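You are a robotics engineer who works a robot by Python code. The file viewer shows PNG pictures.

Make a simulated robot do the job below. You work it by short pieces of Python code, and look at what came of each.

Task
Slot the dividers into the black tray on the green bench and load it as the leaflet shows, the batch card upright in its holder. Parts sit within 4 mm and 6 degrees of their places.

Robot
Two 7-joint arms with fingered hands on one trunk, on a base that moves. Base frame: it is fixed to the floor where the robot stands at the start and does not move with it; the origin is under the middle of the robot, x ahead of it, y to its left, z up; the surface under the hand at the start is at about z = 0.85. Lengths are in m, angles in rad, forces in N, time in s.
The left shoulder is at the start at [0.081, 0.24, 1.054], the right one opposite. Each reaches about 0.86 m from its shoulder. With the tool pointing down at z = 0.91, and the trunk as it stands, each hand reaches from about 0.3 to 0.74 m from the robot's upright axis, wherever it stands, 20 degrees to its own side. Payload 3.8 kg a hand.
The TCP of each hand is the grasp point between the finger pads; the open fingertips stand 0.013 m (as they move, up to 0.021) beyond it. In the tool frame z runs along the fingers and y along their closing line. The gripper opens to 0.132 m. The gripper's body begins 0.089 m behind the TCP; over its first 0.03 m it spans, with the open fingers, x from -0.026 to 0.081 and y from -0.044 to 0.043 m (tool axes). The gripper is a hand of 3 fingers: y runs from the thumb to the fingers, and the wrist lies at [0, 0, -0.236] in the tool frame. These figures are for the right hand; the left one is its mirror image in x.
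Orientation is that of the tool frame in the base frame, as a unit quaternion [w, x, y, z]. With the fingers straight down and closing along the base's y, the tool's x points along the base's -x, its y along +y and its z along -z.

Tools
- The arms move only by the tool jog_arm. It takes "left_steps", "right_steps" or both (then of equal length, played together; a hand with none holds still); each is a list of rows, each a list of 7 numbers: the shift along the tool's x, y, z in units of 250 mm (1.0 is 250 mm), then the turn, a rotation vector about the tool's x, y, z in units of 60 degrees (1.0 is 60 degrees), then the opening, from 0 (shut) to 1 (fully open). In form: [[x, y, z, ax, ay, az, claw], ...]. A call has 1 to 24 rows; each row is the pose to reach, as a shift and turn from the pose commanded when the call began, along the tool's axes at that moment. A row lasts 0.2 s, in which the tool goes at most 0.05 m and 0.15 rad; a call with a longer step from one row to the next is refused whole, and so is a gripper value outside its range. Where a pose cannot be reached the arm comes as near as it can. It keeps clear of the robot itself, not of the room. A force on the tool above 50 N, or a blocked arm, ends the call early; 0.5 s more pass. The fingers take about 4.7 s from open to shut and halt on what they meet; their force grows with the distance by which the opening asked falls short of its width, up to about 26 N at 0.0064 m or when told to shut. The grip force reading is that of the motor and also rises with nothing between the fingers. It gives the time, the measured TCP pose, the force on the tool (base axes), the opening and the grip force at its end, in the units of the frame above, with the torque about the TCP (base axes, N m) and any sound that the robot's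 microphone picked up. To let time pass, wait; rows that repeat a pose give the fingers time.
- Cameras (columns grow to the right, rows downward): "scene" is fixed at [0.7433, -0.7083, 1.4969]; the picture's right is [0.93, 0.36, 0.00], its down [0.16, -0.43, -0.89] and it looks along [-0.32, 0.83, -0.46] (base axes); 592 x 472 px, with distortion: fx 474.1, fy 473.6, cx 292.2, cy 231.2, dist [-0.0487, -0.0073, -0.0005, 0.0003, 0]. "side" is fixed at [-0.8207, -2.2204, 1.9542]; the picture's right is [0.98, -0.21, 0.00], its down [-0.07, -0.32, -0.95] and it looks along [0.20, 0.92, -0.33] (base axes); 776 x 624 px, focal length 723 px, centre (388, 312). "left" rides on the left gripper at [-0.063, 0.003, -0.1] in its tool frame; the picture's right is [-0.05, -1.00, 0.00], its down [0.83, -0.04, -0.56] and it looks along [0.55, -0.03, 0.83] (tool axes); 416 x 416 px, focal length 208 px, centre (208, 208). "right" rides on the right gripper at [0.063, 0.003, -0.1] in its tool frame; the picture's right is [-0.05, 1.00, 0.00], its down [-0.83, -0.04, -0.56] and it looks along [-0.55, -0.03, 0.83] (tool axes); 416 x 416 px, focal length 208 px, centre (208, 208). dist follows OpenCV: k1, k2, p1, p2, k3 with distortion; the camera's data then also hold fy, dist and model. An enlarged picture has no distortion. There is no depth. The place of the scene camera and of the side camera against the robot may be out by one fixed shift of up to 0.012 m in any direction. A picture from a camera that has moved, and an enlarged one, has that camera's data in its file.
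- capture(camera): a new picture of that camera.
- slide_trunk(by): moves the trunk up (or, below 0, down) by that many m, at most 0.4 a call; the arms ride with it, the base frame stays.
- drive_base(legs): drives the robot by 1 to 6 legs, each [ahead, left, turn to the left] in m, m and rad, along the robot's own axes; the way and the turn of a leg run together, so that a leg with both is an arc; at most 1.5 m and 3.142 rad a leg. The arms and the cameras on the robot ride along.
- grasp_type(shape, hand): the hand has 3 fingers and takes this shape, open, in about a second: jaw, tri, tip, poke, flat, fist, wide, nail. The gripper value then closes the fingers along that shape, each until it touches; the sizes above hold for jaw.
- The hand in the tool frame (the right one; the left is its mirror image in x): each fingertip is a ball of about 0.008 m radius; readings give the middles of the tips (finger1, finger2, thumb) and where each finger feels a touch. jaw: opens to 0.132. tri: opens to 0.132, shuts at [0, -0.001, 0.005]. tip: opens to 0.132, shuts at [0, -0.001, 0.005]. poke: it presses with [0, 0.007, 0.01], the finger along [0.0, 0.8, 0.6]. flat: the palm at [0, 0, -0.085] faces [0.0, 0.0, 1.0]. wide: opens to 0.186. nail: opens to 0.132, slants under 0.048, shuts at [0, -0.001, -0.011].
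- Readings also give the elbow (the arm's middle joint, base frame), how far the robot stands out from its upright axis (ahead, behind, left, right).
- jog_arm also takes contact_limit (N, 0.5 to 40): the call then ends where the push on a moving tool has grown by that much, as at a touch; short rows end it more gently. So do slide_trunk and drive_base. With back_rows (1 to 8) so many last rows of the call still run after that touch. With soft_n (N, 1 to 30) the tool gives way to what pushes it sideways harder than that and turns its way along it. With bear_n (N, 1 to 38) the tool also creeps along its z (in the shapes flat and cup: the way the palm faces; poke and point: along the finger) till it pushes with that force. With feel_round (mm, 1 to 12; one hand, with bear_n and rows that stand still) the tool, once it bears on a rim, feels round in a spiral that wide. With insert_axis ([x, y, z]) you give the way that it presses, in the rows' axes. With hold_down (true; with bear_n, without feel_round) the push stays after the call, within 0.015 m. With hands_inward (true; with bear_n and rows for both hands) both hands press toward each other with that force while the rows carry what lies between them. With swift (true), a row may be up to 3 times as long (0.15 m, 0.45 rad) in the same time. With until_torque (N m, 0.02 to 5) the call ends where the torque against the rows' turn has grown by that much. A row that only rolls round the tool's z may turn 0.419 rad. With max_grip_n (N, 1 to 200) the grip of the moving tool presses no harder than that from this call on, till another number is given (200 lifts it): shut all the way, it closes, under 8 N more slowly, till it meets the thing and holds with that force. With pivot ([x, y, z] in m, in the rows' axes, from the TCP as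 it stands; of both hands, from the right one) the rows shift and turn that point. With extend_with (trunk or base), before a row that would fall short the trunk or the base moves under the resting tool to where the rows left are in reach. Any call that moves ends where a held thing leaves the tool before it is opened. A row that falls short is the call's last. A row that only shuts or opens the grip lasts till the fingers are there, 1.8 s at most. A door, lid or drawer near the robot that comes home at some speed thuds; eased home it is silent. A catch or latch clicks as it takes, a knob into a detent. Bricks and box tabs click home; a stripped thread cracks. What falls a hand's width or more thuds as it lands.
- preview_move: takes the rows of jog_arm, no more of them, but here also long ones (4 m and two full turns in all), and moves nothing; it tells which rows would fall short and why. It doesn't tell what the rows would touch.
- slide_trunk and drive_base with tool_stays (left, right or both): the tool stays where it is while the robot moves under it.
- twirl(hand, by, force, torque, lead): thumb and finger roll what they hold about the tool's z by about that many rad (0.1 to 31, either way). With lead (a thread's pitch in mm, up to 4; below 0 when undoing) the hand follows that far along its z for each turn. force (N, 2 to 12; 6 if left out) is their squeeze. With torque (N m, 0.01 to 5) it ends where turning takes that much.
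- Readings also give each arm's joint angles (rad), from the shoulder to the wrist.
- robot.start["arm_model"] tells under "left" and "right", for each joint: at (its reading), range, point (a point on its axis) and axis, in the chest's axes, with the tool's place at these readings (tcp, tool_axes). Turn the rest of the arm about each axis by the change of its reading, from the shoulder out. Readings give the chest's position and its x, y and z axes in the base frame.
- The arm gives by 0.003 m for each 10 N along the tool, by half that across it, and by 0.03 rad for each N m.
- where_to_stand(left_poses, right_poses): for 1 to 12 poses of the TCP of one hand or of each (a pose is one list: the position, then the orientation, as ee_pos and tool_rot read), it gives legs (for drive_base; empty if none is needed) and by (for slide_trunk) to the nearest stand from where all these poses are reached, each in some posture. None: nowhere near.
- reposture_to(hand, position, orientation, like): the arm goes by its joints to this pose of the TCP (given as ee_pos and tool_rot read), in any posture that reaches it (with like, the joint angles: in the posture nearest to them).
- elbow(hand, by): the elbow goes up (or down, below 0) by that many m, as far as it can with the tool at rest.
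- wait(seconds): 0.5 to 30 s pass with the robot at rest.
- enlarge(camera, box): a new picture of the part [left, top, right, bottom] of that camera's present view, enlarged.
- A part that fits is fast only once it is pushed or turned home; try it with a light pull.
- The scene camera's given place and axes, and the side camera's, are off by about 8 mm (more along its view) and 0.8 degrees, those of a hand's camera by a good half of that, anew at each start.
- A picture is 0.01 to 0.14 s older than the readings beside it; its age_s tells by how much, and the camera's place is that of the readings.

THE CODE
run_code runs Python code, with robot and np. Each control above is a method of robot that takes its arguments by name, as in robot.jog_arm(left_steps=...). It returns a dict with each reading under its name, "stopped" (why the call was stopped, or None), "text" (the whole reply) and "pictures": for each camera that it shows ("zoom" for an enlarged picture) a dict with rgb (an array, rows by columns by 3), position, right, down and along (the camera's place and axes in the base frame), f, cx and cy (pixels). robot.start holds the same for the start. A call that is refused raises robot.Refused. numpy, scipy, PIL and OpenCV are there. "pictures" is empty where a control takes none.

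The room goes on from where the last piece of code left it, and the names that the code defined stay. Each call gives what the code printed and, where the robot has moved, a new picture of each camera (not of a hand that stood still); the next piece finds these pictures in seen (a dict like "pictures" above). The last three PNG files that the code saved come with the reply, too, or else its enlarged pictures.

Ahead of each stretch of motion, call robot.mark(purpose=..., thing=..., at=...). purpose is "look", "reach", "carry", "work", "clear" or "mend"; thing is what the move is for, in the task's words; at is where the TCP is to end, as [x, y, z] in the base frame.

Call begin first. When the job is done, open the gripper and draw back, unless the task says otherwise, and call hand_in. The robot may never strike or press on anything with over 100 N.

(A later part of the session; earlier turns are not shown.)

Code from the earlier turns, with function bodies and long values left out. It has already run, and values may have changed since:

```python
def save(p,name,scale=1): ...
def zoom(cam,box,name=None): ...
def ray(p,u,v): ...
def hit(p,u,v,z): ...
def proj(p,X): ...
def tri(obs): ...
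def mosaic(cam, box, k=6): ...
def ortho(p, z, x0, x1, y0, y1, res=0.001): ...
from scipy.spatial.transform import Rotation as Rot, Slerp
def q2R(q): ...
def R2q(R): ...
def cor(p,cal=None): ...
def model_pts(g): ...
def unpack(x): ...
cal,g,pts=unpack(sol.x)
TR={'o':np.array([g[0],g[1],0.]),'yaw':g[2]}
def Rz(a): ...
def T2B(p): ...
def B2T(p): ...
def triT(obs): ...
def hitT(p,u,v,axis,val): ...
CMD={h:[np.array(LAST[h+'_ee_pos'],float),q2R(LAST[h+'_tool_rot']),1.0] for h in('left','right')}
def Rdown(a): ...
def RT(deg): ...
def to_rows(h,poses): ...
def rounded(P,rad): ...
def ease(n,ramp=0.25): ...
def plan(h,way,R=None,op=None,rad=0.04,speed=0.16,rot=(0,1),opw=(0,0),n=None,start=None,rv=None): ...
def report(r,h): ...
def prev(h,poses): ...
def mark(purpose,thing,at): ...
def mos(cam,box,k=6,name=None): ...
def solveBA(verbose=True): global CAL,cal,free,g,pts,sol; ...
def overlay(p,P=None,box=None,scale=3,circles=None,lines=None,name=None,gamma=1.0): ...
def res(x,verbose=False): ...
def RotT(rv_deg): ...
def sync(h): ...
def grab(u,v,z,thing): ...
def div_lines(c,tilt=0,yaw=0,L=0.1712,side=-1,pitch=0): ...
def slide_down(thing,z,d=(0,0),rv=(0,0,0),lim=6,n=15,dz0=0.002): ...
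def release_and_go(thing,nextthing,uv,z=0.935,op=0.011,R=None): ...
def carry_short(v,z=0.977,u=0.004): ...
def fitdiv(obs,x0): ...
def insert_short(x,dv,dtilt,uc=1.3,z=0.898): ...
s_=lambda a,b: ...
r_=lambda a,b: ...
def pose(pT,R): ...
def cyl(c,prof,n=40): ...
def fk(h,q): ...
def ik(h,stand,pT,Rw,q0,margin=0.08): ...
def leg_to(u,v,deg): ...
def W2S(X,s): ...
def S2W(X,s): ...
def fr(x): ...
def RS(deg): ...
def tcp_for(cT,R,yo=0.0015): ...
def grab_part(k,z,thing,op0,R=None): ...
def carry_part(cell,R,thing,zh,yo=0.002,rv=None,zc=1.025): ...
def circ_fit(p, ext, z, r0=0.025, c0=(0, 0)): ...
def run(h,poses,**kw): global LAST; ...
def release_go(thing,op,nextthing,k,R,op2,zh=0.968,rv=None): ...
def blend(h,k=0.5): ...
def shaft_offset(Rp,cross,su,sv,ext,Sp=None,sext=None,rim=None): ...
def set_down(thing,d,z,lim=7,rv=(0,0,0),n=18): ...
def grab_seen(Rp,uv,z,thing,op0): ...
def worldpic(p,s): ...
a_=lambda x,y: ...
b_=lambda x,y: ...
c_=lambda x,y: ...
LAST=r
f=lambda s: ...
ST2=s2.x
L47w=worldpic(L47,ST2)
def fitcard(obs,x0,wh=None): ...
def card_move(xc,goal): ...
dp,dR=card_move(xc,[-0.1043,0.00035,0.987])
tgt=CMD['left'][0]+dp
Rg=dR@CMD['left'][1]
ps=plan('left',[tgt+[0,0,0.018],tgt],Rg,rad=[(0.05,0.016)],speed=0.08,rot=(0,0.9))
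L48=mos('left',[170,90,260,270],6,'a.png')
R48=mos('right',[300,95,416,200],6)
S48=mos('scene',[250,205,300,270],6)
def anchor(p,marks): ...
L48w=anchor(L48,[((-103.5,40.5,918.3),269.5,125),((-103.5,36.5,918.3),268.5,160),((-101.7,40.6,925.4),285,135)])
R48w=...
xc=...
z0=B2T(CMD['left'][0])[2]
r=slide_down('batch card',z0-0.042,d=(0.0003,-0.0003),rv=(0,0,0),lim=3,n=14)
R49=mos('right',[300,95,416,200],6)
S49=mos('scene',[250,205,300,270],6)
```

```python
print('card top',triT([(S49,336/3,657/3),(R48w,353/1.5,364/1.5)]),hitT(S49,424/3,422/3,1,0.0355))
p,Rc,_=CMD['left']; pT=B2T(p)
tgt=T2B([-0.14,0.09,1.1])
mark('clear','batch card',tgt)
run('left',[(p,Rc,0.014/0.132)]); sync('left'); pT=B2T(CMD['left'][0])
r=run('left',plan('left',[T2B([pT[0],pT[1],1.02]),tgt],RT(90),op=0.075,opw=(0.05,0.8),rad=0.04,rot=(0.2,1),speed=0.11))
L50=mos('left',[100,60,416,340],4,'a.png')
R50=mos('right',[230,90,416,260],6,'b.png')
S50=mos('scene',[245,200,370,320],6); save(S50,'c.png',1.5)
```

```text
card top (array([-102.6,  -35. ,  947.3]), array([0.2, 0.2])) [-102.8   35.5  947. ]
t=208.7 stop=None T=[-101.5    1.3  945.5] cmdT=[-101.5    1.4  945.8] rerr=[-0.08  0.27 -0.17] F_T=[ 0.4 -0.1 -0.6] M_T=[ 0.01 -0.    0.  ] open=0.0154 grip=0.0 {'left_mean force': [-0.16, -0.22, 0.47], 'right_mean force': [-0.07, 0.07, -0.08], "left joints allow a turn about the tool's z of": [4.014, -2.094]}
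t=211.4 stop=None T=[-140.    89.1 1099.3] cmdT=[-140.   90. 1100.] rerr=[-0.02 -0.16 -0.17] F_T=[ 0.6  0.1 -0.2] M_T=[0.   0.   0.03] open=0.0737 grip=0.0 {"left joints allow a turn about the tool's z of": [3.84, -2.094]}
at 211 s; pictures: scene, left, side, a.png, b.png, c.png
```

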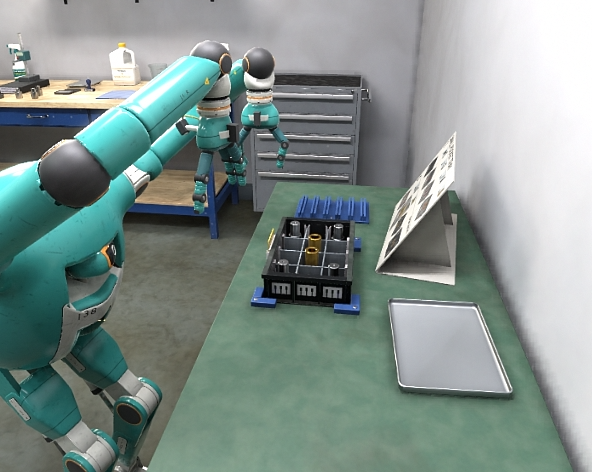

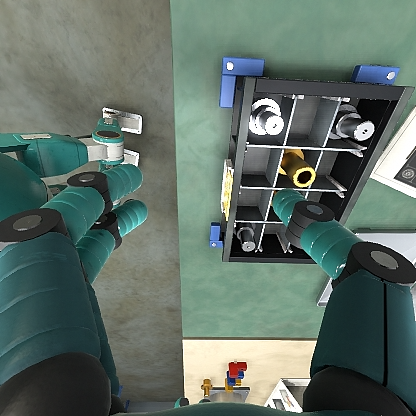

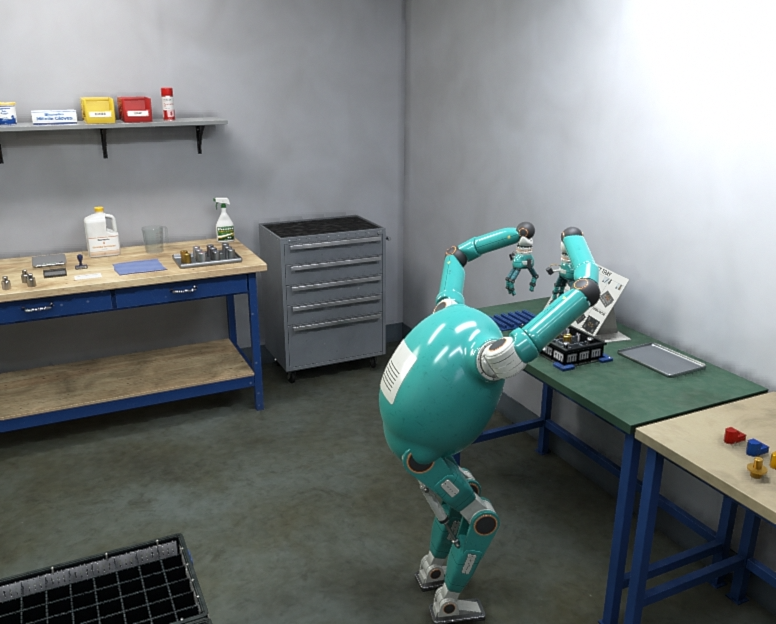

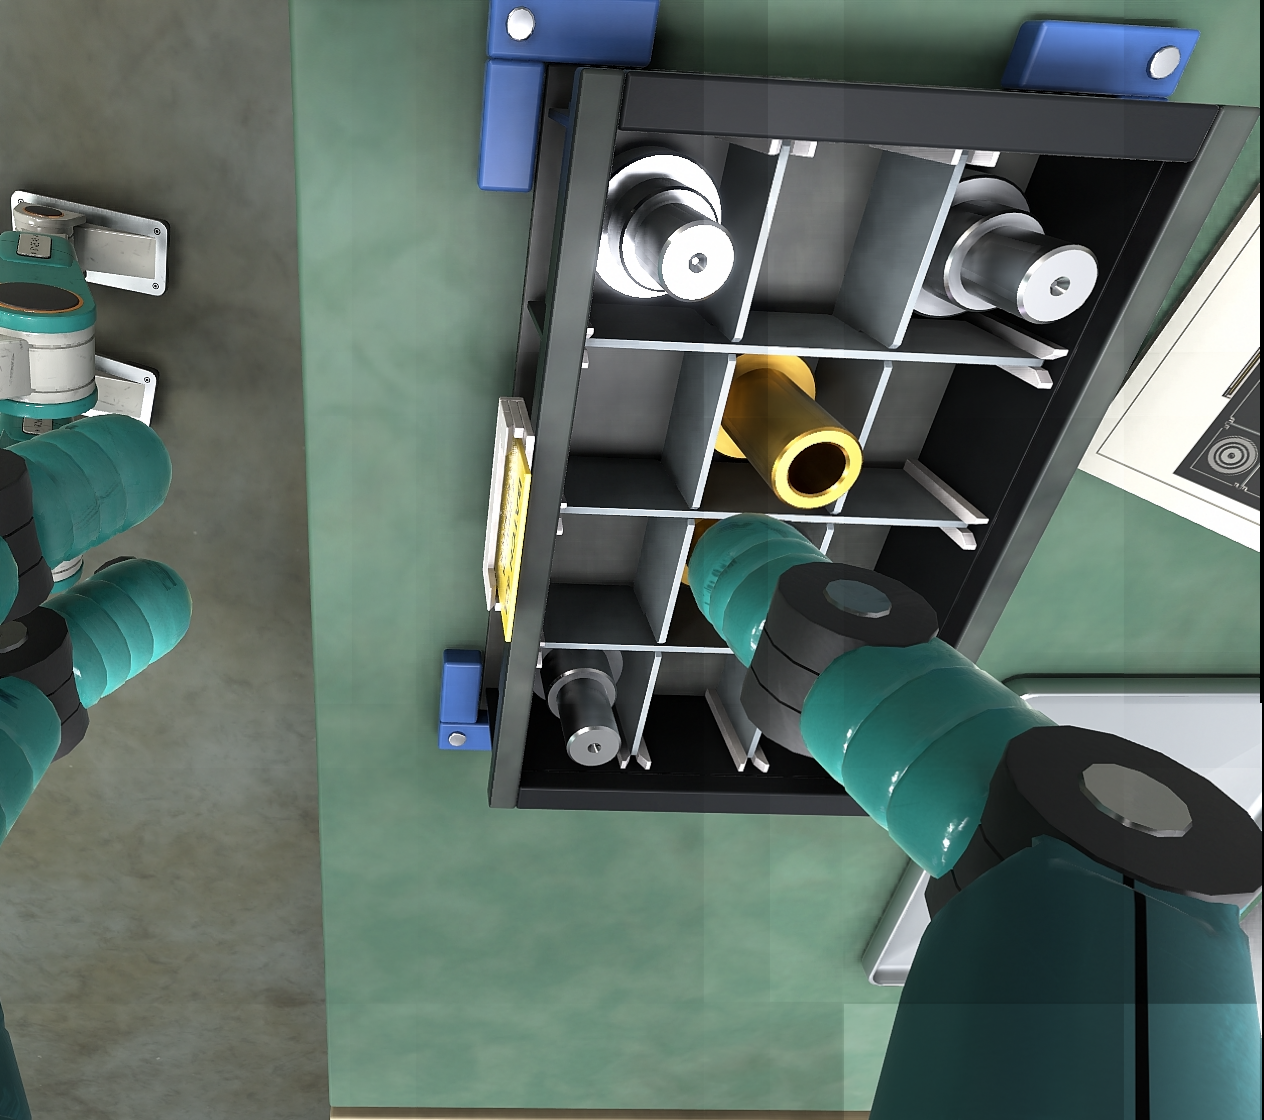

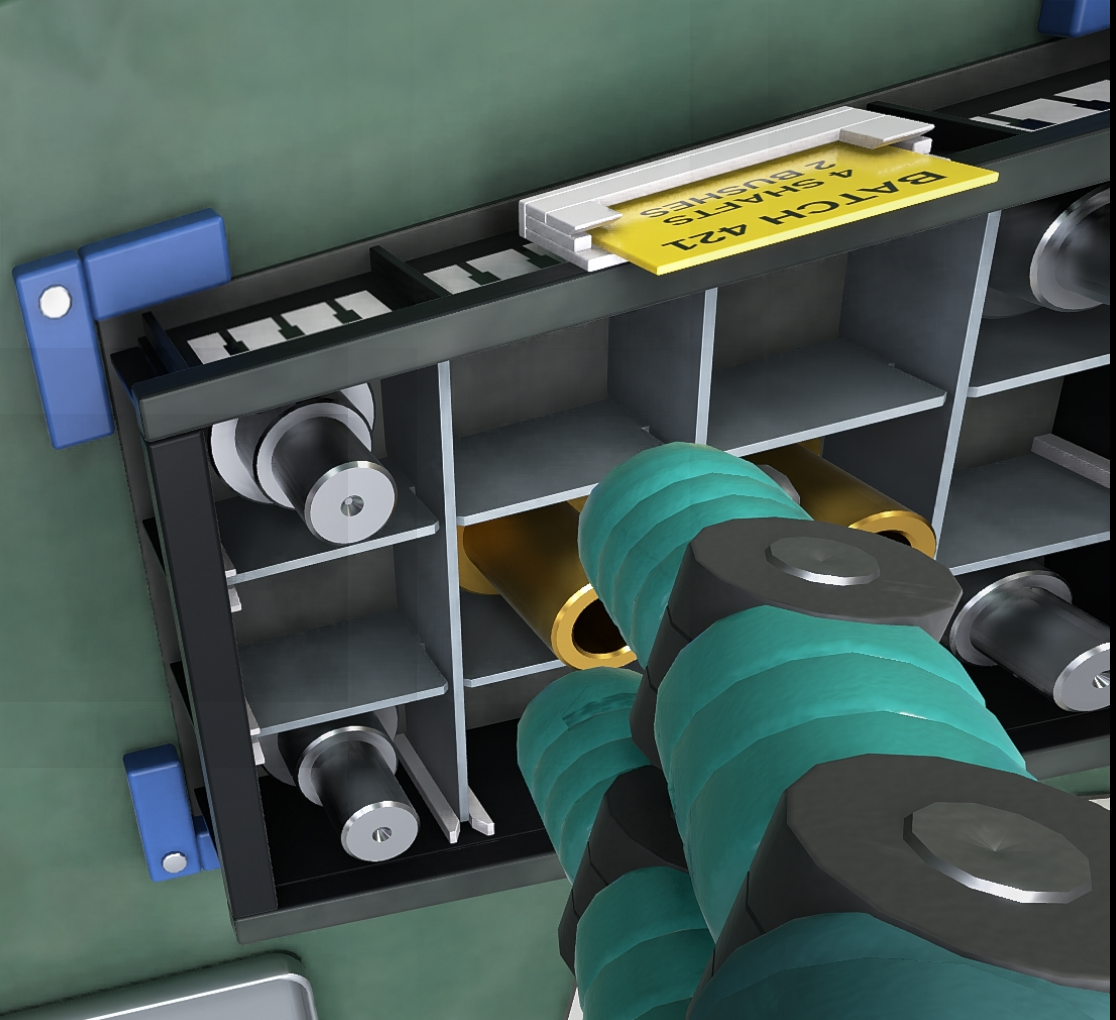

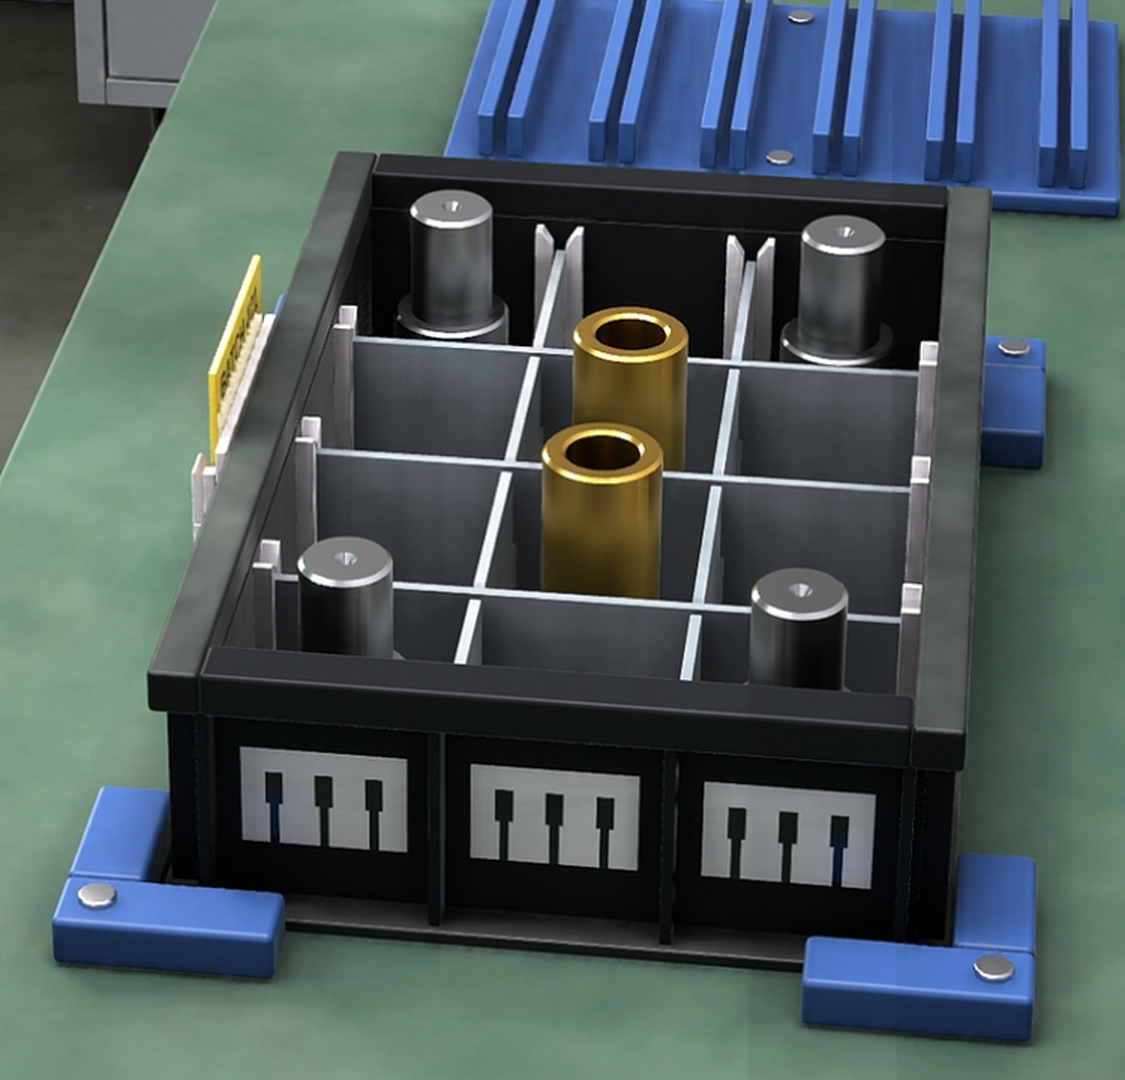

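```python
L50w=anchor(L50,[(B2T(pts['Snl'])*1000,520,23),(B2T(pts['Sfl'])*1000,1164,62),(B2T(pts['Snr'])*1000,457,739)])
R50w=anchor(R50,[(B2T(pts['Snr'])*1000,55,301),(B2T(pts['Sfr'])*1000,174,862)])
s=lambda a,b:(S50,a/1.5,b/1.5)
for nm,ob,want in [('shaft near left',[s(452,206),(L50w,697,262)],(-57,101)),('shaft far left',[s(845,232),(L50w,1060,286),(R50w,1102,679)],(59.5,101)),
  ('shaft near right',[s(346,558),(L50w,594,748),(R50w,352,505)],(-57,-102)),('shaft far right',[s(801,591),(R50w,381,834)],(59.5,-102)),
  ('bush left',[s(631,331),(L50w,817,469)],(1.3,33.3)),('bush right',[s(604,452),(L47w,752,422)],(1.3,-34)),
  ('card top right',[s(212,374),(L50w,508,640),(R50w,658,272)],(-103.5,-34.7)),('card top left',[s(257,256),(L50w,528,474),(R50w,997,175)],(-103.5,35.3))]:
    X,e=triT(ob); print(nm,X,'off',(X[:2]-want).round(1),e)
```

```text
anchor [0.3216 2.0706 0.0451]
anchor [-0.35    0.6383  0.0451]
shaft near left [-56.9 102.  933.2] off [0.1 1. ] [0.4 0.4]
shaft far left [ 58.3 100.7 933.4] off [-1.2 -0.3] [0.7 0.8 1.1]
shaft near right [ -57.  -101.5  933.5] off [0.  0.5] [0.3 0.2 0.2]
shaft far right [  58.1 -101.1  933.3] off [-1.4  0.9] [0.3 0.3]
bush left [  2.5  34.1 931.3] off [1.2 0.8] [0.3 0.3]
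bush right [  1.9 -33.8 930.7] off [0.6 0.2] [0.1 0.1]
card top right [-103.2  -34.   946.7] off [0.3 0.7] [0.1 0.1 0.1]
card top left [-103.7   35.7  946.9] off [-0.2  0.4] [0.7 0.4 0.9]
at 211 s; pictures: none, as the robot has not moved
```

Request:
hand_in()

```text
Handed in.
```

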